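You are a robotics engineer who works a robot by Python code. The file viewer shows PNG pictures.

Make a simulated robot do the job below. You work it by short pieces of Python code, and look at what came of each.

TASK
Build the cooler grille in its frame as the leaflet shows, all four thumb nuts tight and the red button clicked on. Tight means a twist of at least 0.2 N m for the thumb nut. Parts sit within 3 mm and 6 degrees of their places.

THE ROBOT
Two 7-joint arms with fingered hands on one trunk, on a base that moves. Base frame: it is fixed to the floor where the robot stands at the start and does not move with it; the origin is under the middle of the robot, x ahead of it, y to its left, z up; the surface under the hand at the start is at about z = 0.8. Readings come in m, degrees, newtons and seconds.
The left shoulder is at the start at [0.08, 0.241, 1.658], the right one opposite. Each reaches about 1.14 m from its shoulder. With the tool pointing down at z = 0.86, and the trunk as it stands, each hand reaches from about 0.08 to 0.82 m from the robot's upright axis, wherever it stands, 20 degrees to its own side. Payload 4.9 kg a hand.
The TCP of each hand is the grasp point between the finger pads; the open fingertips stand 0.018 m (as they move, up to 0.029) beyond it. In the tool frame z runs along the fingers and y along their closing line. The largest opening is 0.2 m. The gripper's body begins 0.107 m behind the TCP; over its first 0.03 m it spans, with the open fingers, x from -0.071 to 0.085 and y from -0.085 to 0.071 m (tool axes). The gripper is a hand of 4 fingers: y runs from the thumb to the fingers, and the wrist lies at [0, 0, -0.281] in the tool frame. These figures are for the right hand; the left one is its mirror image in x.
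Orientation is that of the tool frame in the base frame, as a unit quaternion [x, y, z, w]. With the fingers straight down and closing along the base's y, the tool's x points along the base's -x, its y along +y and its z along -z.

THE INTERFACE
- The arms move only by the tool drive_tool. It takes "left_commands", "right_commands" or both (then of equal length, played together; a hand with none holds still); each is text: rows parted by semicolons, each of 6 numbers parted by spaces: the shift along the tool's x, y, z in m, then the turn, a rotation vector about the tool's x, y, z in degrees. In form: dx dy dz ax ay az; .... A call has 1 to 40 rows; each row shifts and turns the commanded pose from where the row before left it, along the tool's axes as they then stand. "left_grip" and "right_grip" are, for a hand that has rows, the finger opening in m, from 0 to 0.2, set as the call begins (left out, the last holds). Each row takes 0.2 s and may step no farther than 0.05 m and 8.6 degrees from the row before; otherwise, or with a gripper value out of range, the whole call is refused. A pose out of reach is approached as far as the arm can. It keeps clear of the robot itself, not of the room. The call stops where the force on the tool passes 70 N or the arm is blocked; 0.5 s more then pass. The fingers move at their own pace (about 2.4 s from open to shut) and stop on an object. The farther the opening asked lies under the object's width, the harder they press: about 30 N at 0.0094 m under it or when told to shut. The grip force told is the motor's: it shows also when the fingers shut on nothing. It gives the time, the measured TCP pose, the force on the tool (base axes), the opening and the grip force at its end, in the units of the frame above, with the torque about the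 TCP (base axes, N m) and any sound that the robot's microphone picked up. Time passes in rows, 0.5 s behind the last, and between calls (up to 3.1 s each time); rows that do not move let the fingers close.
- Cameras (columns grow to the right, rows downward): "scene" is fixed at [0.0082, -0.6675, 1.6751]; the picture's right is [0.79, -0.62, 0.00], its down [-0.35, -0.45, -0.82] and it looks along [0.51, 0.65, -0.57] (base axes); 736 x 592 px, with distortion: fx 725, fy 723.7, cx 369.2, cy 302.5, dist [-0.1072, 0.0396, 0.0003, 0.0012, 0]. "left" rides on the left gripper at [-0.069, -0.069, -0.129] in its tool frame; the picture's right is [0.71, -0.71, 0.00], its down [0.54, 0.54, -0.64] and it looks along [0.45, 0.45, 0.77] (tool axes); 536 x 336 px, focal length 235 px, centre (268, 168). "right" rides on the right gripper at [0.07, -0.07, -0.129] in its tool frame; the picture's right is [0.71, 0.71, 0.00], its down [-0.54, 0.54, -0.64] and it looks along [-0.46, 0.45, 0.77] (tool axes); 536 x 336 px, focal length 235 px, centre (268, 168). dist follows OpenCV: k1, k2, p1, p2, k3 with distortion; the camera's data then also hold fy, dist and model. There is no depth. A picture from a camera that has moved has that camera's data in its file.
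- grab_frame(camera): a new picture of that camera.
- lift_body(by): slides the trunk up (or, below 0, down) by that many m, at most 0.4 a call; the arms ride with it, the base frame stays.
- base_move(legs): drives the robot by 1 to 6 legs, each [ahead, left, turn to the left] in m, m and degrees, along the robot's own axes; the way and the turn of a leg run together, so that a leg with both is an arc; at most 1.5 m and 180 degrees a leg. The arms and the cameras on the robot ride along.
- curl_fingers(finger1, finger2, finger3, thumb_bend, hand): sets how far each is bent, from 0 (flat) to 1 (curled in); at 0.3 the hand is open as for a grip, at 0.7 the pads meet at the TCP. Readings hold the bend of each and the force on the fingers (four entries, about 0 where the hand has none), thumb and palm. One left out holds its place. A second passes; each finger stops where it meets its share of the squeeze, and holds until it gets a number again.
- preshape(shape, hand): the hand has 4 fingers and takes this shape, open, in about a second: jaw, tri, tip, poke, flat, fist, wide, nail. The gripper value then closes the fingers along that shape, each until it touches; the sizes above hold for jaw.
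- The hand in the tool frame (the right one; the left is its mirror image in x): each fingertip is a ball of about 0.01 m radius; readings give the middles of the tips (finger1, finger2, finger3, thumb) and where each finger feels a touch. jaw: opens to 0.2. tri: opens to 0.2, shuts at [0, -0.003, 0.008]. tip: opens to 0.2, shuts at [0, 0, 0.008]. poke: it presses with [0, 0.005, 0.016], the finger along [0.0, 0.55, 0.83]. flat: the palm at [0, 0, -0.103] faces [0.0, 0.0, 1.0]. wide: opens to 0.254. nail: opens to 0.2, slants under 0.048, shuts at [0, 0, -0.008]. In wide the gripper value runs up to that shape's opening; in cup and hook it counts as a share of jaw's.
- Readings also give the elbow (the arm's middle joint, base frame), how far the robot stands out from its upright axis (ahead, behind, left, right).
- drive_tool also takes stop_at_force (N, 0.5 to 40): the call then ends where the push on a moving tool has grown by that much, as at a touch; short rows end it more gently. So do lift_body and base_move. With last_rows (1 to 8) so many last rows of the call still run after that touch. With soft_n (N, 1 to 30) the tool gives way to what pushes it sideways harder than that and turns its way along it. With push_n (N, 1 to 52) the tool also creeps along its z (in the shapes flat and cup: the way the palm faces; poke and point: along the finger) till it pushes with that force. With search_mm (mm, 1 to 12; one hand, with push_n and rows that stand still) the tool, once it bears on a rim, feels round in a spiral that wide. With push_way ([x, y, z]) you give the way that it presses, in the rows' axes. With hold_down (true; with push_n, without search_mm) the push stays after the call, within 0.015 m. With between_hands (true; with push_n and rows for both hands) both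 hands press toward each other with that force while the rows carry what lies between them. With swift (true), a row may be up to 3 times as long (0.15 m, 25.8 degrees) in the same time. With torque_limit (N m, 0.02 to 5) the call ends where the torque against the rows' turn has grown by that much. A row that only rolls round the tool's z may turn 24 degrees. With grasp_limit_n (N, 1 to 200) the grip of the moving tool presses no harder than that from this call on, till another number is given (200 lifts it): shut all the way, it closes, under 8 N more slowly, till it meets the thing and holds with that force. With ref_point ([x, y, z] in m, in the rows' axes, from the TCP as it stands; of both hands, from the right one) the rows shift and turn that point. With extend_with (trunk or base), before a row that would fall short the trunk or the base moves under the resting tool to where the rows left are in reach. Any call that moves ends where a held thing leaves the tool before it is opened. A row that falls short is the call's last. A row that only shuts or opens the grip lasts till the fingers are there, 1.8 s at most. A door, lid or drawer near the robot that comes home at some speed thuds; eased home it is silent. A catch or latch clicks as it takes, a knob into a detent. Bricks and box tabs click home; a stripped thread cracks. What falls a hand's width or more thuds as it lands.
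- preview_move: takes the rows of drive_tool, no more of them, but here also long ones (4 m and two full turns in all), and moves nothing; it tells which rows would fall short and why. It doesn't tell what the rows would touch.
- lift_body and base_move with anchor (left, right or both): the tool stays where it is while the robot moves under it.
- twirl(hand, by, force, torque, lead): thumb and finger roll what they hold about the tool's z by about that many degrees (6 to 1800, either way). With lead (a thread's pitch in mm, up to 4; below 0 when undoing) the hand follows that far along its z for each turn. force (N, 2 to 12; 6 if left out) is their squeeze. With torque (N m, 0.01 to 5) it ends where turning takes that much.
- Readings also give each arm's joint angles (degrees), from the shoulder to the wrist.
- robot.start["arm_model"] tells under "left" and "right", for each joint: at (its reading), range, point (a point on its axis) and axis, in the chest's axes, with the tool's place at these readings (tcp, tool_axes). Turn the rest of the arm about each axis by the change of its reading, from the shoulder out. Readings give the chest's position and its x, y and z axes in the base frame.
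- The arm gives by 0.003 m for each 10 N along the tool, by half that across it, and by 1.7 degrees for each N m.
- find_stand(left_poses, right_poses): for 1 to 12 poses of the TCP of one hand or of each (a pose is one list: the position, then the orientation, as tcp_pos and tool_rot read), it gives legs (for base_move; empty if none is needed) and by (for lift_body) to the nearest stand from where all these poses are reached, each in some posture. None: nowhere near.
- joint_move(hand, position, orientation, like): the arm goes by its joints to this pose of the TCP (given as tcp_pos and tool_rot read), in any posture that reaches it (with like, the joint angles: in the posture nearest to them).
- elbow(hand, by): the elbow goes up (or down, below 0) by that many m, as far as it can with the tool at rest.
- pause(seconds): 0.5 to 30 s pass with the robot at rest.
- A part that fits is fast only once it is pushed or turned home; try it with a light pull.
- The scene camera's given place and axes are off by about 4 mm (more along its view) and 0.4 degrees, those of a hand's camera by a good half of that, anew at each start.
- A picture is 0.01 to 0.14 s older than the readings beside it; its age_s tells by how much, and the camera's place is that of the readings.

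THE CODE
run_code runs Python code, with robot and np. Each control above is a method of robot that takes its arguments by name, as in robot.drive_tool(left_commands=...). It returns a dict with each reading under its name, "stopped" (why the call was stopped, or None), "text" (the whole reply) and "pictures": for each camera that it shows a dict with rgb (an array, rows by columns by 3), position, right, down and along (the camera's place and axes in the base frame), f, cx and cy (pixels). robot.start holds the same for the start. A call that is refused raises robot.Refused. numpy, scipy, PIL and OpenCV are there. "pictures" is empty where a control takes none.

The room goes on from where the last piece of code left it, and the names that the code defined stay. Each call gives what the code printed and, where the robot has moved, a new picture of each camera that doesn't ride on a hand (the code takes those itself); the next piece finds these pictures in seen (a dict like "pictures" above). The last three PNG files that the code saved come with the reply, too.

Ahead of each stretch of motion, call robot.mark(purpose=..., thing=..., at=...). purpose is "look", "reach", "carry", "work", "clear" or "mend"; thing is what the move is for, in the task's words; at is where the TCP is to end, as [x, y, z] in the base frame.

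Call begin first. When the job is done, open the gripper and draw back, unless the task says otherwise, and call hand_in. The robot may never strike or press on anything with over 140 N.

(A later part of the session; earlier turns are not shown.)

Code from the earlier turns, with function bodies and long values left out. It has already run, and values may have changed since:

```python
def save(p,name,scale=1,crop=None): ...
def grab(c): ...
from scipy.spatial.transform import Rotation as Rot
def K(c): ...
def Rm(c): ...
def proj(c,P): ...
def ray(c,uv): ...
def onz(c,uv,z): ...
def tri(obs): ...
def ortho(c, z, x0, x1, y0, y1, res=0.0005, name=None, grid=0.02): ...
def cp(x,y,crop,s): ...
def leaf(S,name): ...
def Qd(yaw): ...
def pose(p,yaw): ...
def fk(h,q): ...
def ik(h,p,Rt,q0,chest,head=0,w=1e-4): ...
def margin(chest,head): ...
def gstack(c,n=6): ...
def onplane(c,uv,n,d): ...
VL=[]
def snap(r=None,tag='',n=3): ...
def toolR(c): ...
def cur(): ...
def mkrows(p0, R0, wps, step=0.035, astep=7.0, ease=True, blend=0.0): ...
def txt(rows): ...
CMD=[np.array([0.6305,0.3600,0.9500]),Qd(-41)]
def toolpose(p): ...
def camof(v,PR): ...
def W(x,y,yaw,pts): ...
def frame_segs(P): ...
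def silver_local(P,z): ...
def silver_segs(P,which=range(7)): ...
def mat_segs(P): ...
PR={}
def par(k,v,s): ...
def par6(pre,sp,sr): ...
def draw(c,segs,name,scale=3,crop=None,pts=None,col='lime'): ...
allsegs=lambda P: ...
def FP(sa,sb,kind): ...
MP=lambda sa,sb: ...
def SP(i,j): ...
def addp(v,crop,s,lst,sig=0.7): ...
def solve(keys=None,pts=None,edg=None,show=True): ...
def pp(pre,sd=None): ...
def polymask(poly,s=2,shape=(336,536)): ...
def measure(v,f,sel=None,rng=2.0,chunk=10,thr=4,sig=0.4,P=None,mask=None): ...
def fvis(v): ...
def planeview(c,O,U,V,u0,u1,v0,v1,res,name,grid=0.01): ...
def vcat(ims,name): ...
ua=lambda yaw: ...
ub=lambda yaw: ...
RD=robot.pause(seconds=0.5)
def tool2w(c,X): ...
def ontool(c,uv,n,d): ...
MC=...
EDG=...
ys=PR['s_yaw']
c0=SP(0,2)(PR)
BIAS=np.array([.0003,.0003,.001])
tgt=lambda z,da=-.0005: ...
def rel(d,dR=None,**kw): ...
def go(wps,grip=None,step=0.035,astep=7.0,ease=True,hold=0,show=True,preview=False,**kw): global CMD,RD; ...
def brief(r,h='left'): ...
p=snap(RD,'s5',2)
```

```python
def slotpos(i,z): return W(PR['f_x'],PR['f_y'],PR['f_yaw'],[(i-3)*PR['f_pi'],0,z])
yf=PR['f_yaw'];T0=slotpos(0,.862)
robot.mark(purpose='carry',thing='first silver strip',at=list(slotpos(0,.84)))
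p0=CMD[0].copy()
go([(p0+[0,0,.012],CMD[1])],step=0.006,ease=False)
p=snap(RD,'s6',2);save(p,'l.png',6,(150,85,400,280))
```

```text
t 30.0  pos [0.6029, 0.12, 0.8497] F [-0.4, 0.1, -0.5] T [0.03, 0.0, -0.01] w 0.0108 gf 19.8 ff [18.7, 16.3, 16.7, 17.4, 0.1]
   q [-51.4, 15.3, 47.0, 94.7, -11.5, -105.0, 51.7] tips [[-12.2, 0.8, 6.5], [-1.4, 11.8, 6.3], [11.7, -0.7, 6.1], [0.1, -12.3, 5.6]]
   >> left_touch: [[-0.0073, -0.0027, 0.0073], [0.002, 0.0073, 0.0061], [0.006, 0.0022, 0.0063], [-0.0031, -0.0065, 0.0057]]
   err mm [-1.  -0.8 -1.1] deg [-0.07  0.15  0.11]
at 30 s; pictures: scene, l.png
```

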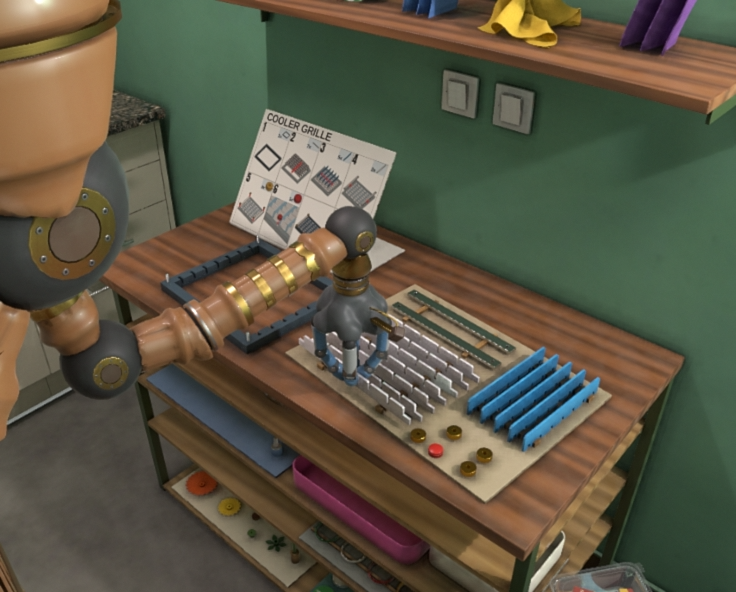

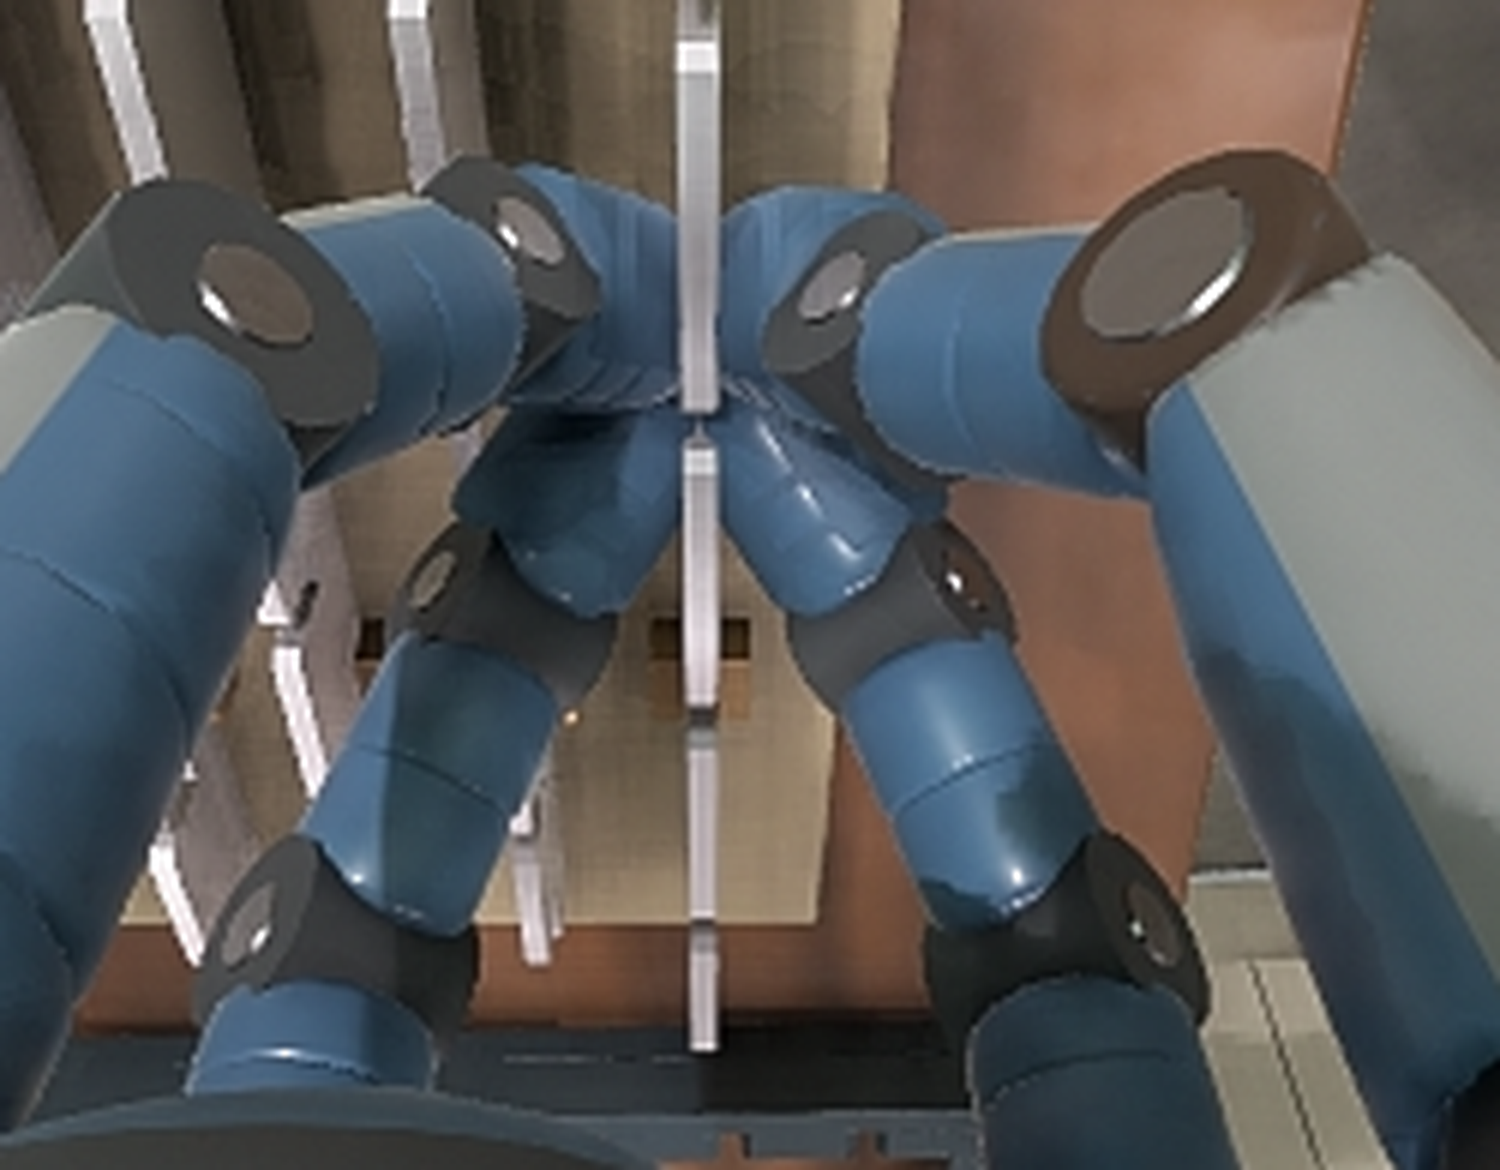

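```python
RST=Qd(-45).inv()
def held_pose(P,c,pre='h_'):
    t,Rr=c['tool'];Rw=Rr*RST
    o=t+Rw.apply([P[pre+'a'],P[pre+'b'],P[pre+'z']])
    return o,Rw*Rot.from_euler('zx',[P[pre+'yaw'],P[pre+'pitch']],degrees=True)
def held_silver(P,c):
    nm,sg=silver_local(P,0.);o,Rw=held_pose(P,c)
    return nm,o+Rw.apply(sg.reshape(-1,3)).reshape(sg.shape)
held_silver.percam=True
HK=['h_a','h_b','h_z','h_yaw','h_pitch']
for k,v,s in zip(HK,[0,0,-.0005,0,0],[.003,.003,.003,2,2]): par(k,v,s)
go([(p0+[0,0,.04],CMD[1]),(p0+[-.005,.03,.048],CMD[1]),(T0+[.005,-.03,.022],Qd(yf-45)),(T0+[0,0,.008],Qd(yf-45)),(T0,Qd(yf-45))],step=0.03)
p=snap(RD,'p1',4);save(p,'l.png',2);Sx=gstack('scene',3);Sx['cal']='sc'
c=camof(p,PR);draw(c,np.concatenate([held_silver(PR,c)[1],frame_segs(PR)[1]]),'a.png',4,(130,0,400,300))
```

```text
t 33.5  pos [0.5342, 0.4885, 0.8608] F [0.3, -0.2, -0.9] T [0.04, 0.0, 0.05] w 0.0113 gf 19.4 ff [21.2, 17.6, 19.0, 19.3, 0.1]
   q [-19.0, 14.7, 56.9, 99.1, -13.0, -106.6, 10.1] tips [[-11.6, -1.0, 6.9], [-1.4, 11.8, 6.3], [11.7, -0.7, 6.1], [0.1, -12.3, 5.6]]
   >> left_touch: [[-0.007, -0.0023, 0.0073], [0.0029, 0.0069, 0.0063], [0.0053, 0.0029, 0.0061], [-0.0029, -0.0067, 0.0054]]
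   err mm [-0.6 -1.  -1.2] deg [0.25 0.03 0.09]
at 33 s; pictures: scene, l.png, a.png
```

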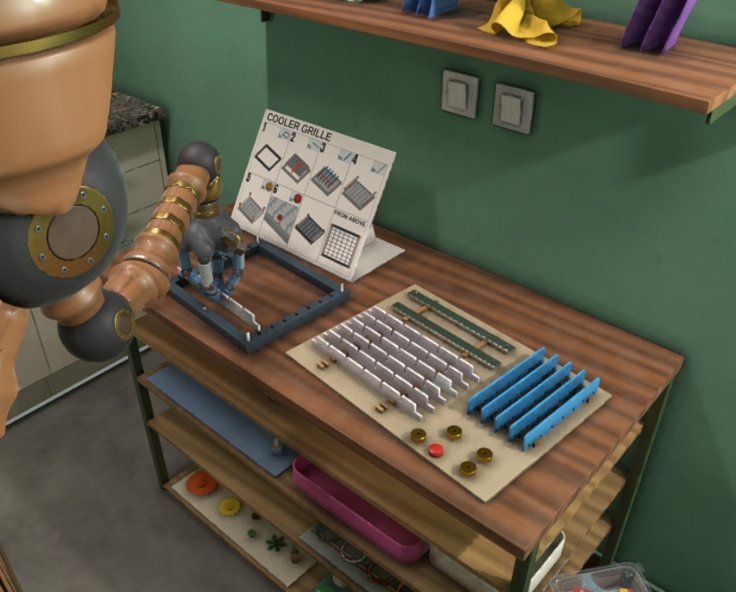

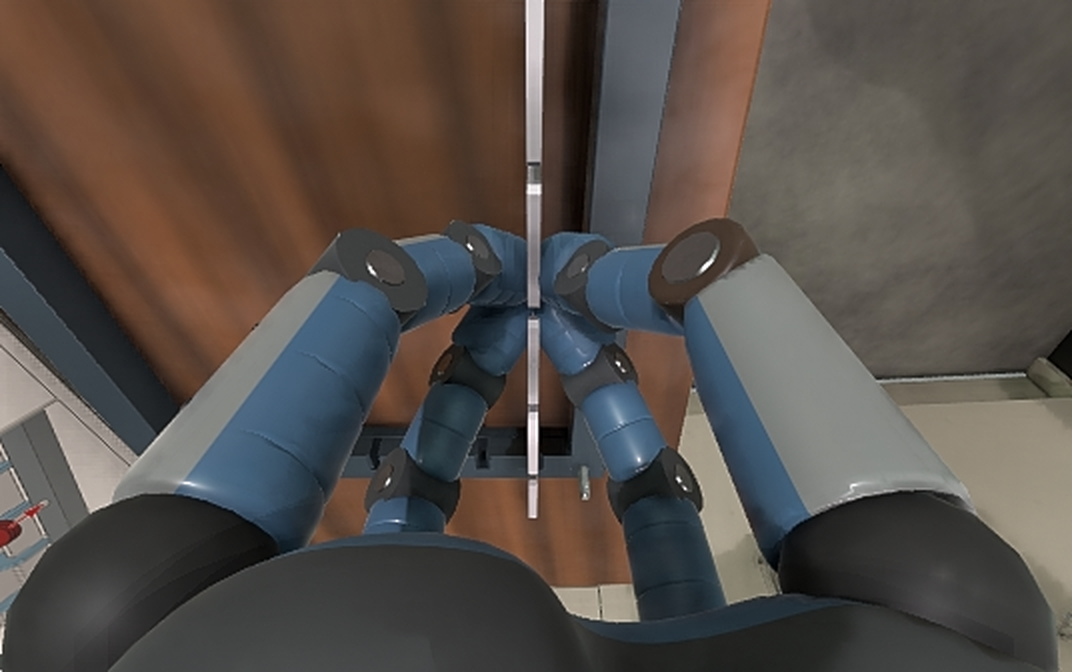

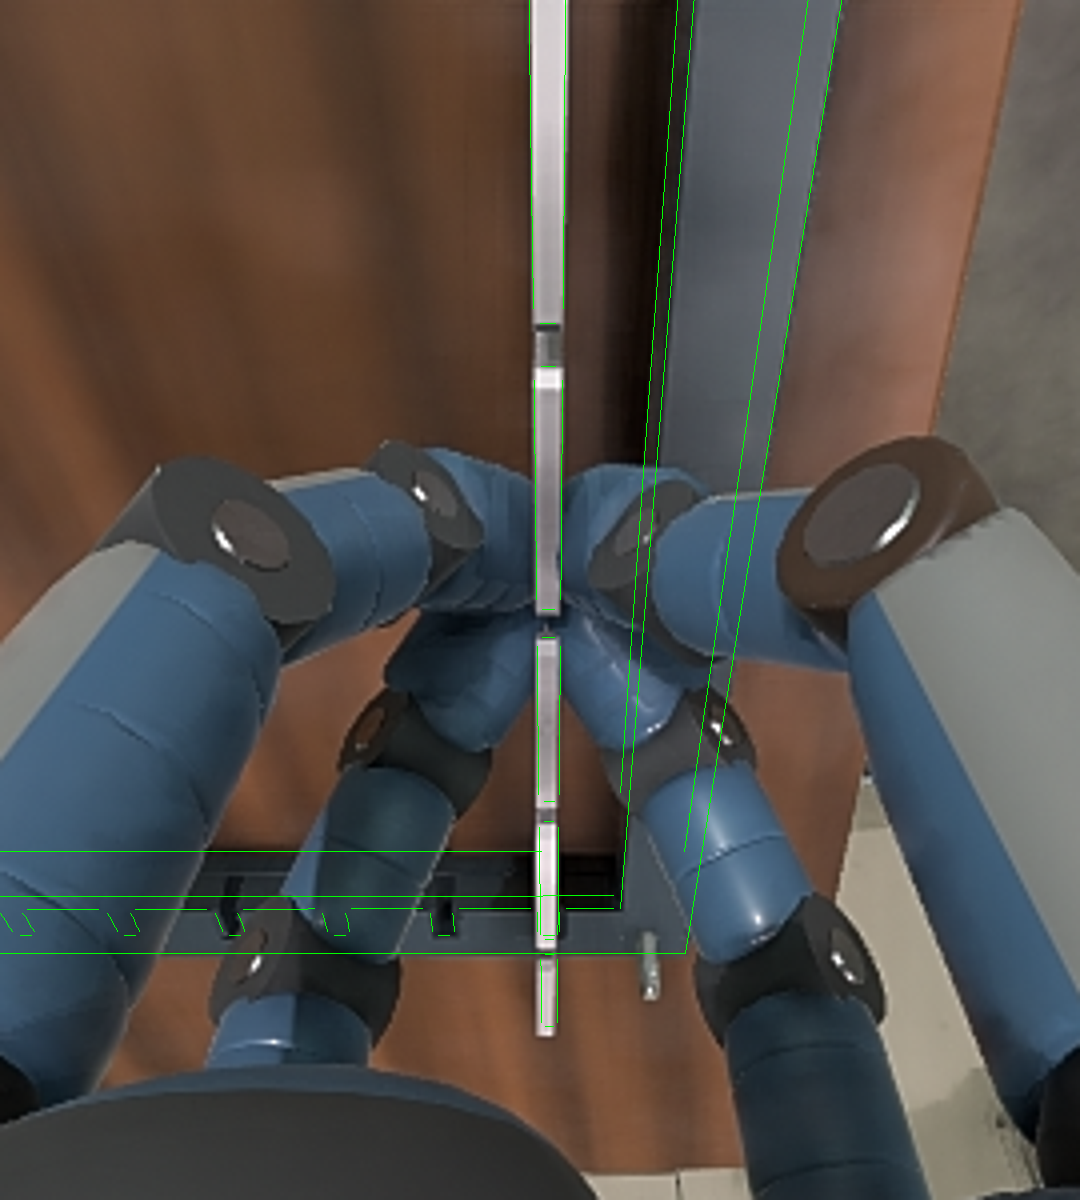

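```python
MG=polymask([(0,0),(1072,0),(1072,210),(690,210),(640,232),(550,225),(510,225),(460,210),(330,220),(290,270),(110,470),(0,470)])|polymask([(535,345),(560,385),(605,480),(622,560),(560,590),(500,545),(455,535),(465,475),(505,395)])|polymask([(395,345),(435,345),(385,440),(350,470),(345,470),(365,420)])
MS=polymask([(515,0),(555,0),(555,540),(515,540)])
def fitheld(p,fs=[],Sx=None,hf=held_silver,name='a.png',mask=None):
    par6('v'+p['tag']+'_',.0004,.08);p['mask']=MG if mask is None else mask
    ks=HK+[k for k in PR if k.startswith('v'+p['tag']+'_')]
    for rg in (3.0,1.5,1.2):
        E=[measure(p,hf,rng=rg,thr=8,mask=MS,sig=.3),measure(p,frame_segs,fvis(p),rng=min(rg,1.6))]+[measure(p,f,s_,rng=min(rg,1.6),thr=10) for f,s_ in fs]
        sd=solve(ks,[],E,show=rg<1.3)
    pp('h_',sd);pp('v'+p['tag']+'_')
    c=camof(p,PR);o,Rw=held_pose(PR,c)
    loc=W(0,0,-PR['f_yaw'],o-[PR['f_x'],PR['f_y'],0]);rv=(Rot.from_euler('z',-PR['f_yaw'],degrees=True)*Rw).as_rotvec(degrees=True)
    print('held in frame: mm',(loc*1e3).round(2),'rot',rv.round(2),' tool-cmd mm',((c['tool'][0]-CMD[0])*1e3).round(1))
    if name: draw(c,np.concatenate([hf(PR,c)[1],frame_segs(PR)[1]]+[f(PR)[1] for f,_ in fs]),name,4,(130,0,400,300),np.concatenate([e[4] for e in E]))
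    return loc,rv,E
loc,rv,E=fitheld(p)
print(3*PR['f_pi'])
def outline_silver(o,Rw):
    Lb=PR['s_Lb'];pl=[(-.147,-.03),(-.147,-.017),(-Lb,-.017),(-Lb,0),(Lb,0),(Lb,-.017),(.147,-.017),(.147,-.03),(-.147,-.03)]
    X=o+Rw.apply([[-.002,b,z] for b,z in pl]);return np.stack([X[:-1],X[1:]],1)
draw(camof(Sx,PR),np.concatenate([outline_silver(*held_pose(PR,camof(p,PR))),frame_segs(PR)[1]]),'b.png',10,(190,275,300,360))
save(Sx,'c.png',10,(190,275,300,360))
```

```text
edge p1 held_silver 53 med|r| px 0.13
 edge p1 frame_segs 97 med|r| px 0.29
h_a=0.0004(0.0000)  h_b=-0.0000(0.0004)  h_z=0.0004(0.0007)  h_yaw=-0.3370(0.0335)  h_pitch=0.7268(0.2662)
vp1_x=0.0001  vp1_rx=-0.1541  vp1_y=-0.0003  vp1_ry=0.0676  vp1_z=-0.0000  vp1_rz=0.0080
held in frame: mm [-9.4860e+01 -2.1000e-01  8.6144e+02] rot [ 0.81  0.1  -0.3 ]  tool-cmd mm [-0.1 -0.2 -0.9]
0.09512255598966682
at 33 s; pictures: a.png, b.png, c.png
```

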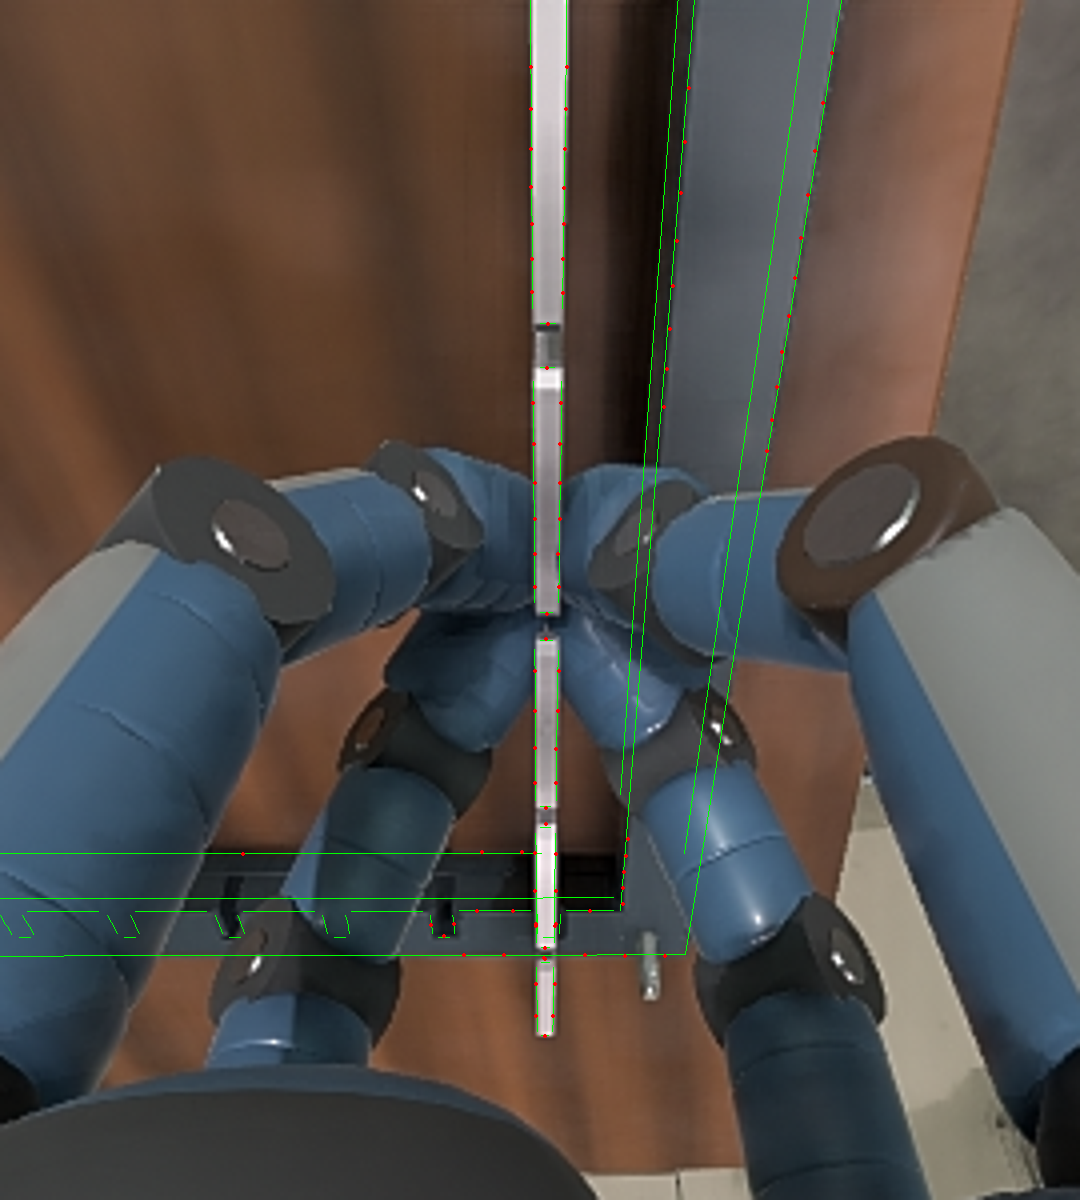

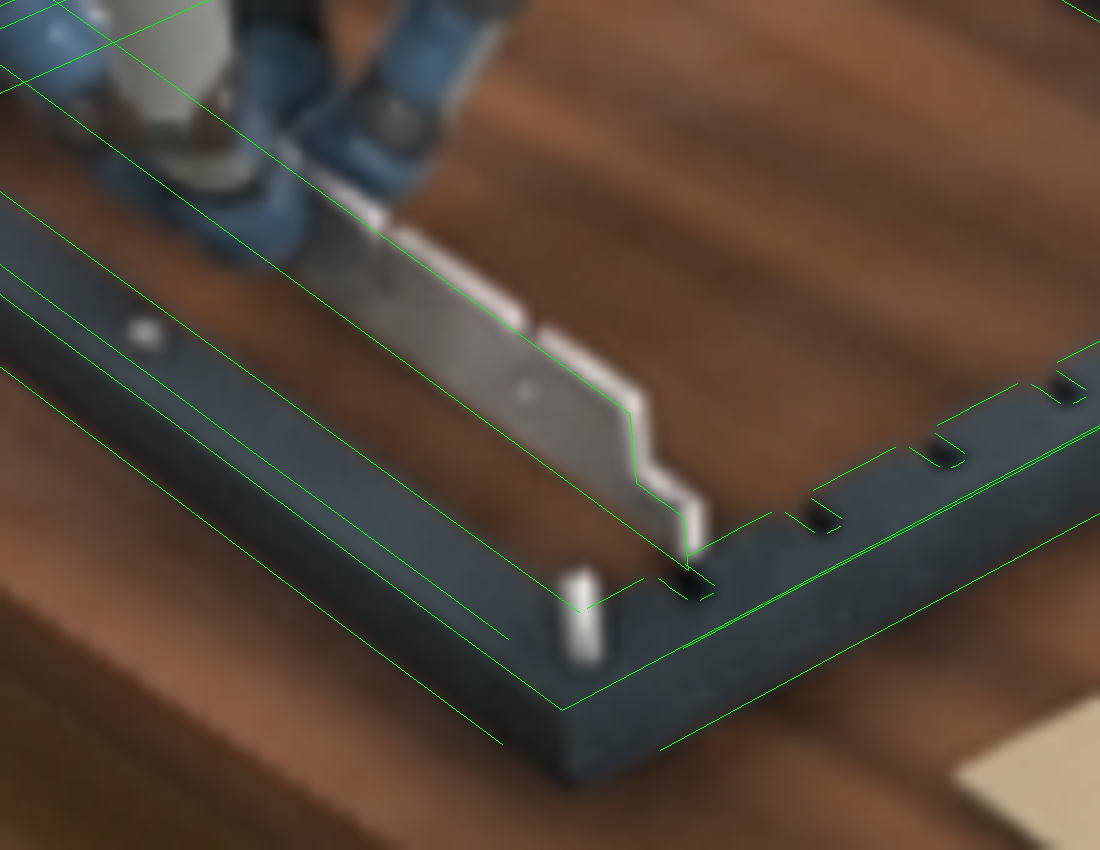

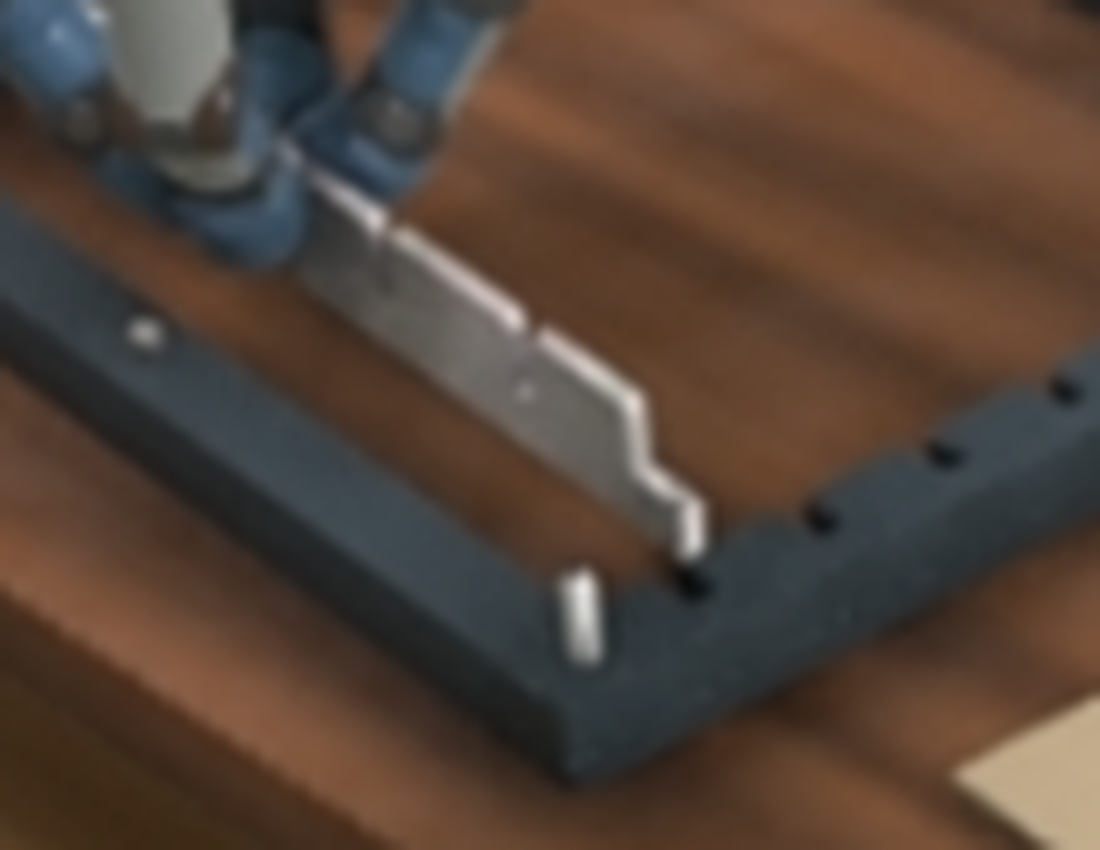

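```python
def correct(loc,rv,a,b,ztop,kp=0.5):
    # commanded pose that brings the held thing to frame coords (a,b,ztop)
    d=W(0,0,PR['f_yaw'],np.array([a,b,ztop])-loc)
    dR=Rot.from_rotvec(W(0,0,PR['f_yaw'],[-kp*rv[0],0,-rv[2]]),degrees=True)
    return CMD[0]+d,dR*CMD[1]
P1,R1=correct(loc,rv,-3*PR['f_pi'],0,.856)
go([(P1,R1)],step=0.003,ease=False,show=False)
go([(P1-[0,0,.020],R1)],step=0.0015,ease=False,stop_at_force=4)
p=snap(RD,'p2',3);loc,rv,E=fitheld(p);Sx=gstack('scene',3);Sx['cal']='sc';save(Sx,'c.png',8,(160,255,300,360))
```

```text
err mm [-0.3 -0.  -1.5] deg [0.15 0.01 0.25]
t 37.8 STOPPED pos [0.5336, 0.4886, 0.8381] F [0.8, 0.3, 0.1] T [0.01, -0.02, 0.01] w 0.0102 gf 19.9 ff [23.3, 18.9, 20.3, 21.9, 0.0]
   q [-19.0, 13.8, 57.4, 96.6, -11.3, -103.9, 11.2] tips [[-11.6, -1.0, 6.9], [-0.3, 11.6, 7.4], [10.4, 0.5, 6.2], [0.1, -12.3, 5.6]]
   >> left_touch: [[-0.007, -0.0025, 0.0067], [0.0022, 0.007, 0.0063], [0.0063, 0.0032, 0.0054], [-0.004, -0.0074, 0.0062]]
   >> stopped in row 14 (left hand): the force on the tool changed by as much as was asked; the commanded pose now lies on the row's line, as far along as the tool got
   err mm [-0.9 -1.1  0. ] deg [-0.18 -0.24  0.26]
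 edge p2 held_silver 53 med|r| px 0.11
 edge p2 frame_segs 90 med|r| px 0.34
h_a=0.0003(0.0000)  h_b=0.0001(0.0004)  h_z=0.0002(0.0006)  h_yaw=-0.5173(0.0320)  h_pitch=0.8767(0.2616)
vp2_x=0.0006  vp2_rx=-0.1564  vp2_y=-0.0003  vp2_ry=0.0504  vp2_z=-0.0000  vp2_rz=-0.0968
held in frame: mm [-9.566e+01 -4.100e-01  8.381e+02] rot [ 0.1  -0.13  0.02]  tool-cmd mm [-0.5 -0.8 -0.2]
at 38 s; pictures: scene, a.png, c.png
```

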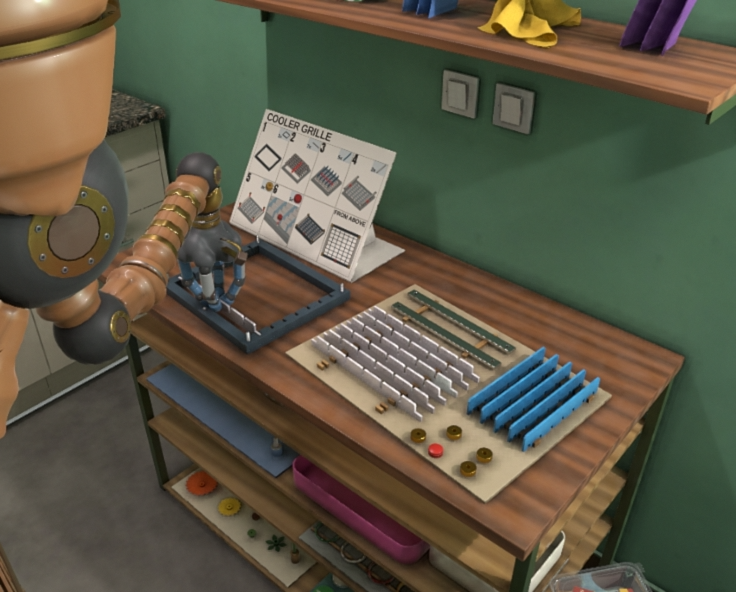

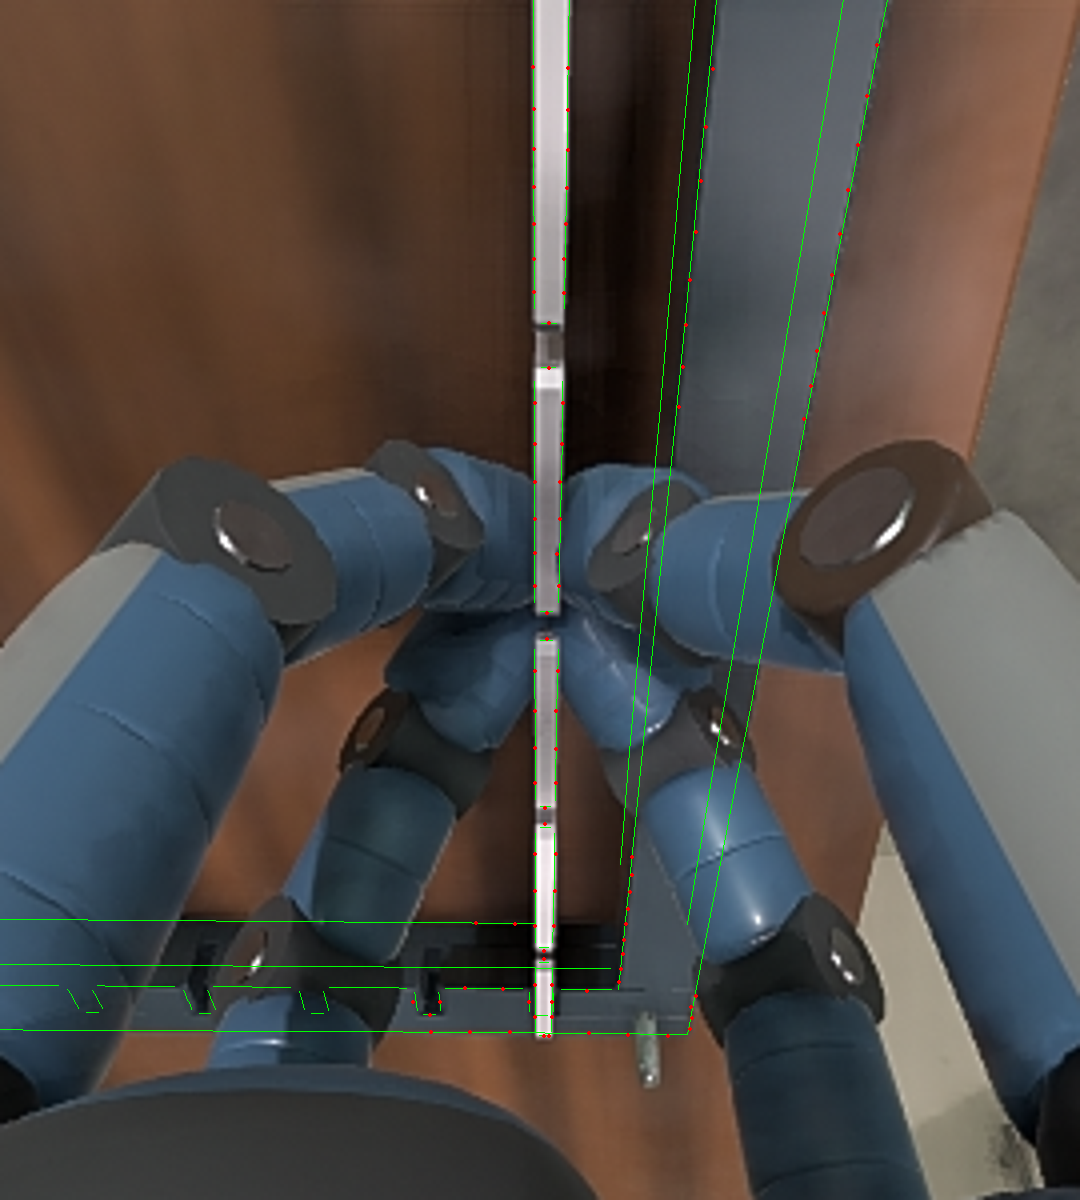

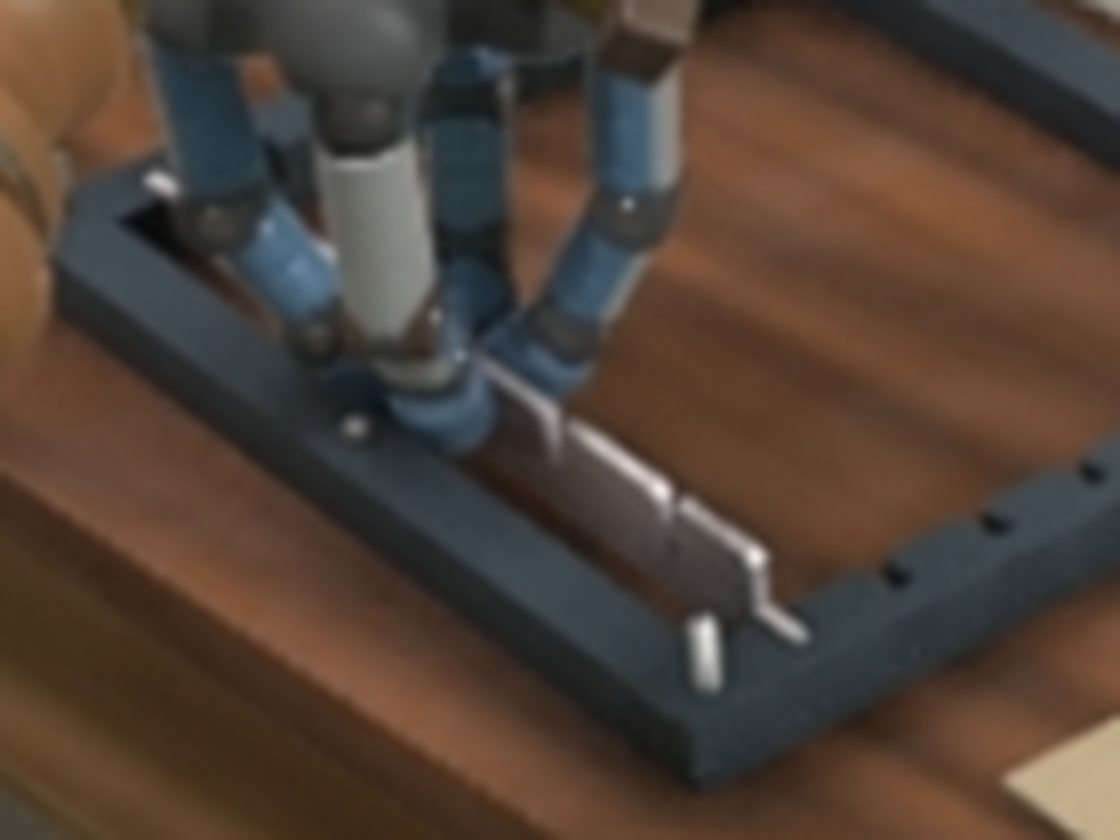

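```python
def measure_frame(v): return measure(v,frame_segs,lambda n:fvis(v)(n) and n[:2]!='sl',rng=1.5)
EDG+=[measure_frame(v) for v in VL if v['tag'] in('p1','p2')]
keysG=lambda:[k for k in PR if not k.startswith('h_')]
sd=solve(keysG(),show=False)
for pre in('f_','s_','he_'): pp(pre,sd)
yf=PR['f_yaw'];ys=PR['s_yaw']
def release_and_hover(target,Rt,w=0.017,zc=.878,thing='silver strip',nxt='next silver strip',w2=None,step=0.04):
    robot.mark(purpose='clear',thing=thing,at=[CMD[0][0],CMD[0][1],zc])
    rel([0,0,0],grip=w,show=False)
    robot.mark(purpose='reach',thing=nxt,at=list(target))
    a=CMD[0].copy();b=np.array(target);u=(b-a)*[1,1,0];u/=np.linalg.norm(u)
    go([(np.r_[a[:2],zc-.012],CMD[1]),(np.r_[a[:2]+u[:2]*.03,zc],CMD[1]),(np.r_[b[:2]-u[:2]*.03,zc],Rt),(np.r_[b[:2],max(b[2]+.004,zc-.012)],Rt),(b,Rt)],step=step)
def fitrack(p,first,f=silver_segs):
    par6('v'+p['tag']+'_',.0004,.08);p['mask']=MC
    ks=[k for k in PR if k.startswith('v'+p['tag']+'_')]+['s%d_%s'%(first,k) for k in('a','b','yaw')]
    for rg in (2.5,1.3):
        E=[measure(p,f,lambda n:int(n[-1])>=first,rng=rg,thr=12)];solve(ks,[],E,show=False)
    c=camof(p,PR);d=SP(first,2)(PR)-c['tool'][0];Rw=c['tool'][1]*RST
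    l=Rw.inv().apply(d);dy=PR['s_yaw']+PR['s%d_yaw'%first]-Rw.as_euler('zyx',degrees=True)[0]
    print('strip rel. to tool mm',(l*1e3).round(2),'dyaw',round(dy,2),'n',len(E[0][2]))
    return d,dy
c1_=SP(1,2)(PR)
release_and_hover(np.r_[c1_[:2],.86],Qd(ys-45),thing='first silver strip',nxt='second silver strip')
p=snap(RD,'r1',3);d,dy=fitrack(p,1);save(p,'l.png',2);Sx=gstack('scene',3);save(Sx,'c.png',6,(150,235,360,360))
```

```text
f_x=0.6304(0.0007)  f_y=0.4996(0.0006)  f_zt=0.8214(0.0017)  f_z0=0.8000(0.0017)  f_A=0.1165(0.0002)  f_B=0.1352(0.0002)  f_wa=0.0212(0.0001)  f_wb=0.0230(0.0001)  f_pi=0.0318(0.0001)  f_m=0.0033(0.0001)  f_ds=0.0134(0.0001)  f_yaw=5.9200(0.0735)
s_x=0.6055(0.0008)  s_y=0.1199(0.0011)  s_z=0.8354(0.0018)  s_pi=0.0301(0.0001)  s_t=0.0040(0.0000)  s_ps=0.0480(0.0002)  s_ms=0.0030(0.0001)  s_Lb=0.1319(0.0007)  s_yaw=4.2375(0.0992)
he_x=0.0017(0.0008)  he_rx=-0.1781(0.0468)  he_y=0.0010(0.0007)  he_ry=0.2369(0.0562)  he_z=0.0023(0.0016)  he_rz=0.0547(0.0660)
   err mm [-1.1 -1.1  0. ] deg [-0.18 -0.24  0.26]
t 42.6  pos [0.6384, 0.1222, 0.8586] F [0.6, -0.8, 0.6] T [0.02, -0.03, 0.01] w 0.017 gf 0.0 ff [0.0, 0.1, 0.0, 0.0, 0.0]
   q [-46.1, 19.5, 44.3, 90.5, -13.9, -103.9, 49.3] tips [[-16.9, -0.1, 9.1], [0.2, 17.5, 8.2], [17.8, 0.1, 7.9], [-0.1, -18.6, 7.5]]
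   err mm [ 2.9  0.1 -1.4] deg [ 0.03 -0.25  0.01]
strip rel. to tool mm [ -1.73   0.56 -23.02] dyaw -0.06 n 149
at 43 s; pictures: scene, l.png, c.png
```

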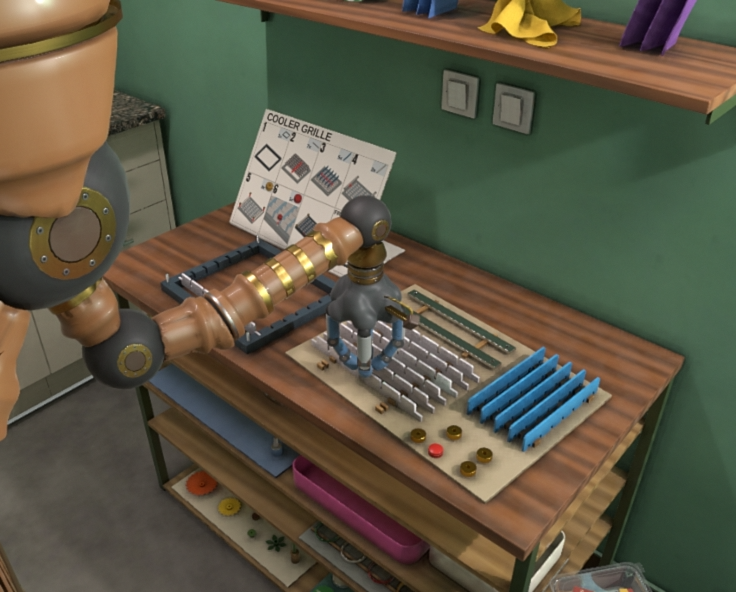

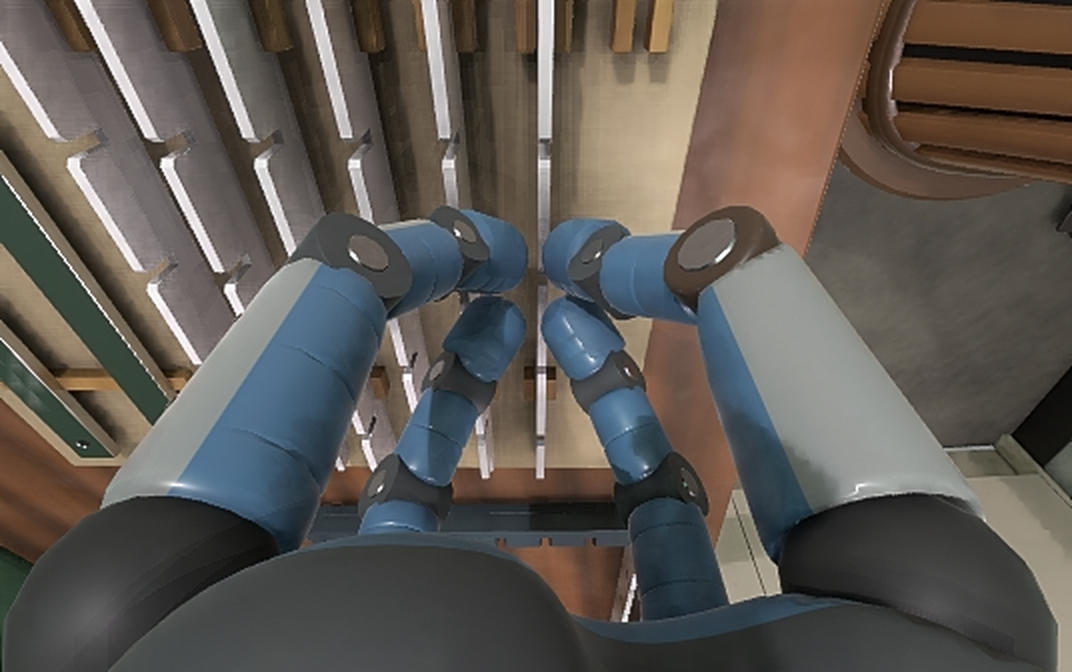

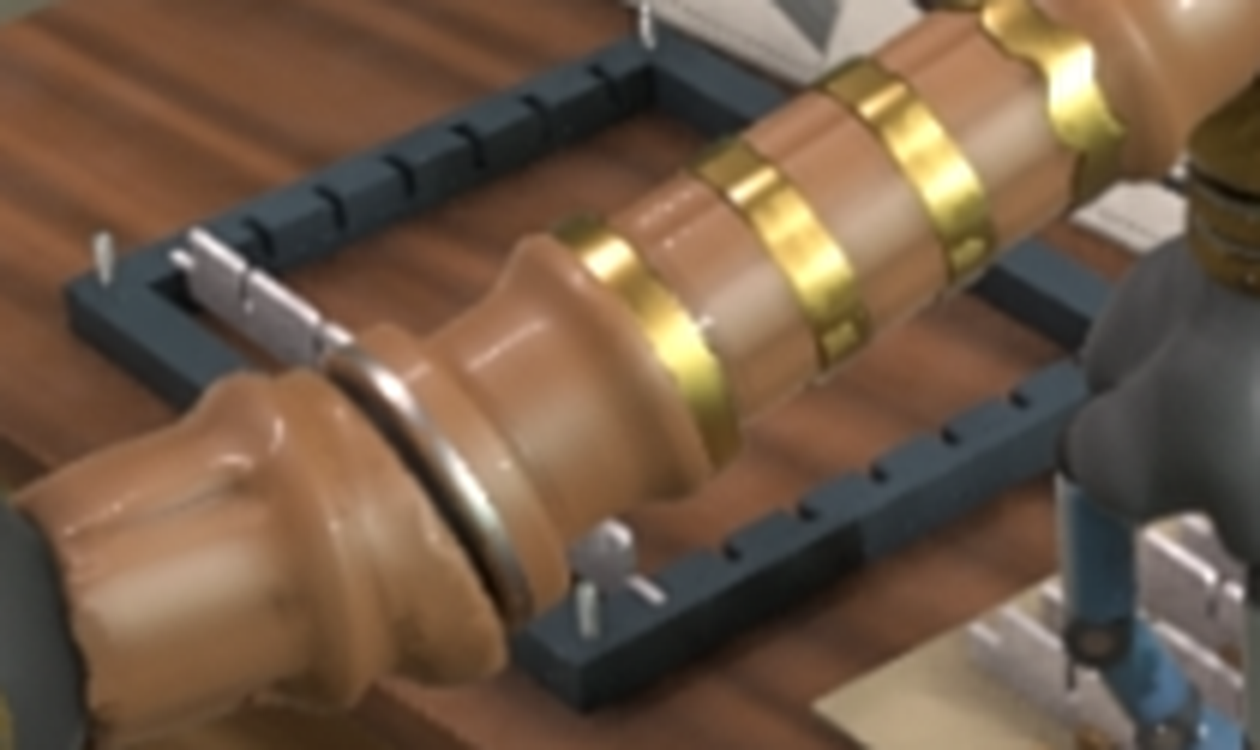

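```python
def sync(p,g=0.5):
    global CMD
    t,Rr=camof(p,PR)['tool'];e=(Rr*CMD[1].inv()).as_rotvec()
    CMD=[t.copy(),Rot.from_rotvec(e*g)*CMD[1]]
def pick_silver(i,p):
    sync(p);c=SP(i,2)(PR);y=PR['s_yaw']+PR['s%d_yaw'%i];g=c-ua(y)*.0007;Rt=Qd(y-45)
    go([(np.r_[g[:2],c[2]+.018],Rt),(np.r_[g[:2],c[2]+.0037],Rt)],step=0.003,ease=False,stop_at_force=4,show=False)
    rel([0,0,0],grip=0.0,grasp_limit_n=20,hold=1)
    return min(RD['left_finger forces'][:3]+RD['left_finger forces'][4:5])>5
def carry_silver(i,zh=.86):
    T0=slotpos(i,zh);p0=CMD[0].copy();Rt=Qd(PR['f_yaw']-45+.3)
    robot.mark(purpose='carry',thing='silver strip %d'%(i+1),at=list(slotpos(i,.838)))
    go([(p0+[0,0,.012],CMD[1])],step=0.006,ease=False,show=False) if False else None
    rows=[(p0+[0,0,.036],CMD[1]),(p0+[-.005,.03,.046],CMD[1]),(T0+[.005,-.03,.024],Rt),(T0+[0,0,.012],Rt),(T0,Rt)]
    go(rows,step=0.028)
def placed_segs(P):
    NM=[];G=[];nm,sg=silver_local(P,P['g_z'])
    for i in range(NPL):
        c=W(P['f_x'],P['f_y'],P['f_yaw'],[(i-3)*P['f_pi']+P['g%d_a'%i],P['g%d_b'%i],0])
        NM+=[n+str(i) for n in nm];G.append(W(c[0],c[1],P['f_yaw'],sg))
    return NM,np.concatenate(G)
par('g_z',.837,.003)
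for i in range(7): par('g%d_a'%i,0,.0007);par('g%d_b'%i,0,.001)
NPL=1
ok=pick_silver(1,p)
if ok:
    carry_silver(1);p=snap(RD,'p1_1',3);loc,rv,E=fitheld(p)
```

```text
err mm [-1.1 -0.8  1. ] deg [ 0.03 -0.25  0.07]
t 45.5  pos [0.6332, 0.1214, 0.8401] F [-0.2, 1.1, 0.4] T [0.0, -0.03, -0.05] w 0.0101 gf 20.2 ff [16.8, 17.3, 16.6, 16.8, 0.1]
   q [-46.5, 18.5, 44.4, 89.2, -13.1, -102.0, 50.0] tips [[-12.1, 0.8, 7.3], [-0.9, 11.6, 6.7], [11.0, -0.7, 6.7], [0.6, -12.3, 5.8]]
   >> left_touch: [[-0.0064, -0.0016, 0.0068], [0.001, 0.0079, 0.0065], [0.0057, 0.001, 0.007], [-0.0036, -0.007, 0.0067]]
   err mm [-1.1 -0.7  1. ] deg [ 0.03 -0.25  0.07]
t 49.5  pos [0.5637, 0.491, 0.862] F [0.0, -0.3, 0.2] T [0.0, -0.01, -0.01] w 0.0102 gf 19.7 ff [19.9, 17.7, 19.3, 19.4, 0.0]
   q [-14.5, 18.4, 52.9, 94.6, -15.3, -105.3, 10.3] tips [[-12.2, 0.3, 6.4], [-1.7, 11.5, 5.7], [11.0, -0.7, 6.7], [0.6, -12.3, 5.8]]
   >> left_touch: [[-0.0065, -0.0031, 0.007], [0.0017, 0.0072, 0.007], [0.0058, 0.0026, 0.007], [-0.0033, -0.007, 0.0066]]
   err mm [-3.5 -2.1  2. ] deg [0.15 0.07 0.24]
 edge p1_1 held_silver 50 med|r| px 0.15
 edge p1_1 frame_segs 109 med|r| px 0.17
h_a=0.0016(0.0000)  h_b=0.0004(0.0004)  h_z=-0.0030(0.0006)  h_yaw=-0.2107(0.0333)  h_pitch=1.9020(0.2612)
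vp1_1_x=0.0002  vp1_1_rx=0.0408  vp1_1_y=0.0004  vp1_1_ry=0.2253  vp1_1_z=-0.0001  vp1_1_rz=0.0172
held in frame: mm [-6.4740e+01 -4.8000e-01  8.5924e+02] rot [2.13 0.26 0.32]  tool-cmd mm [-2.7 -1.2  2.3]
at 50 s; pictures: scene, a.png
```

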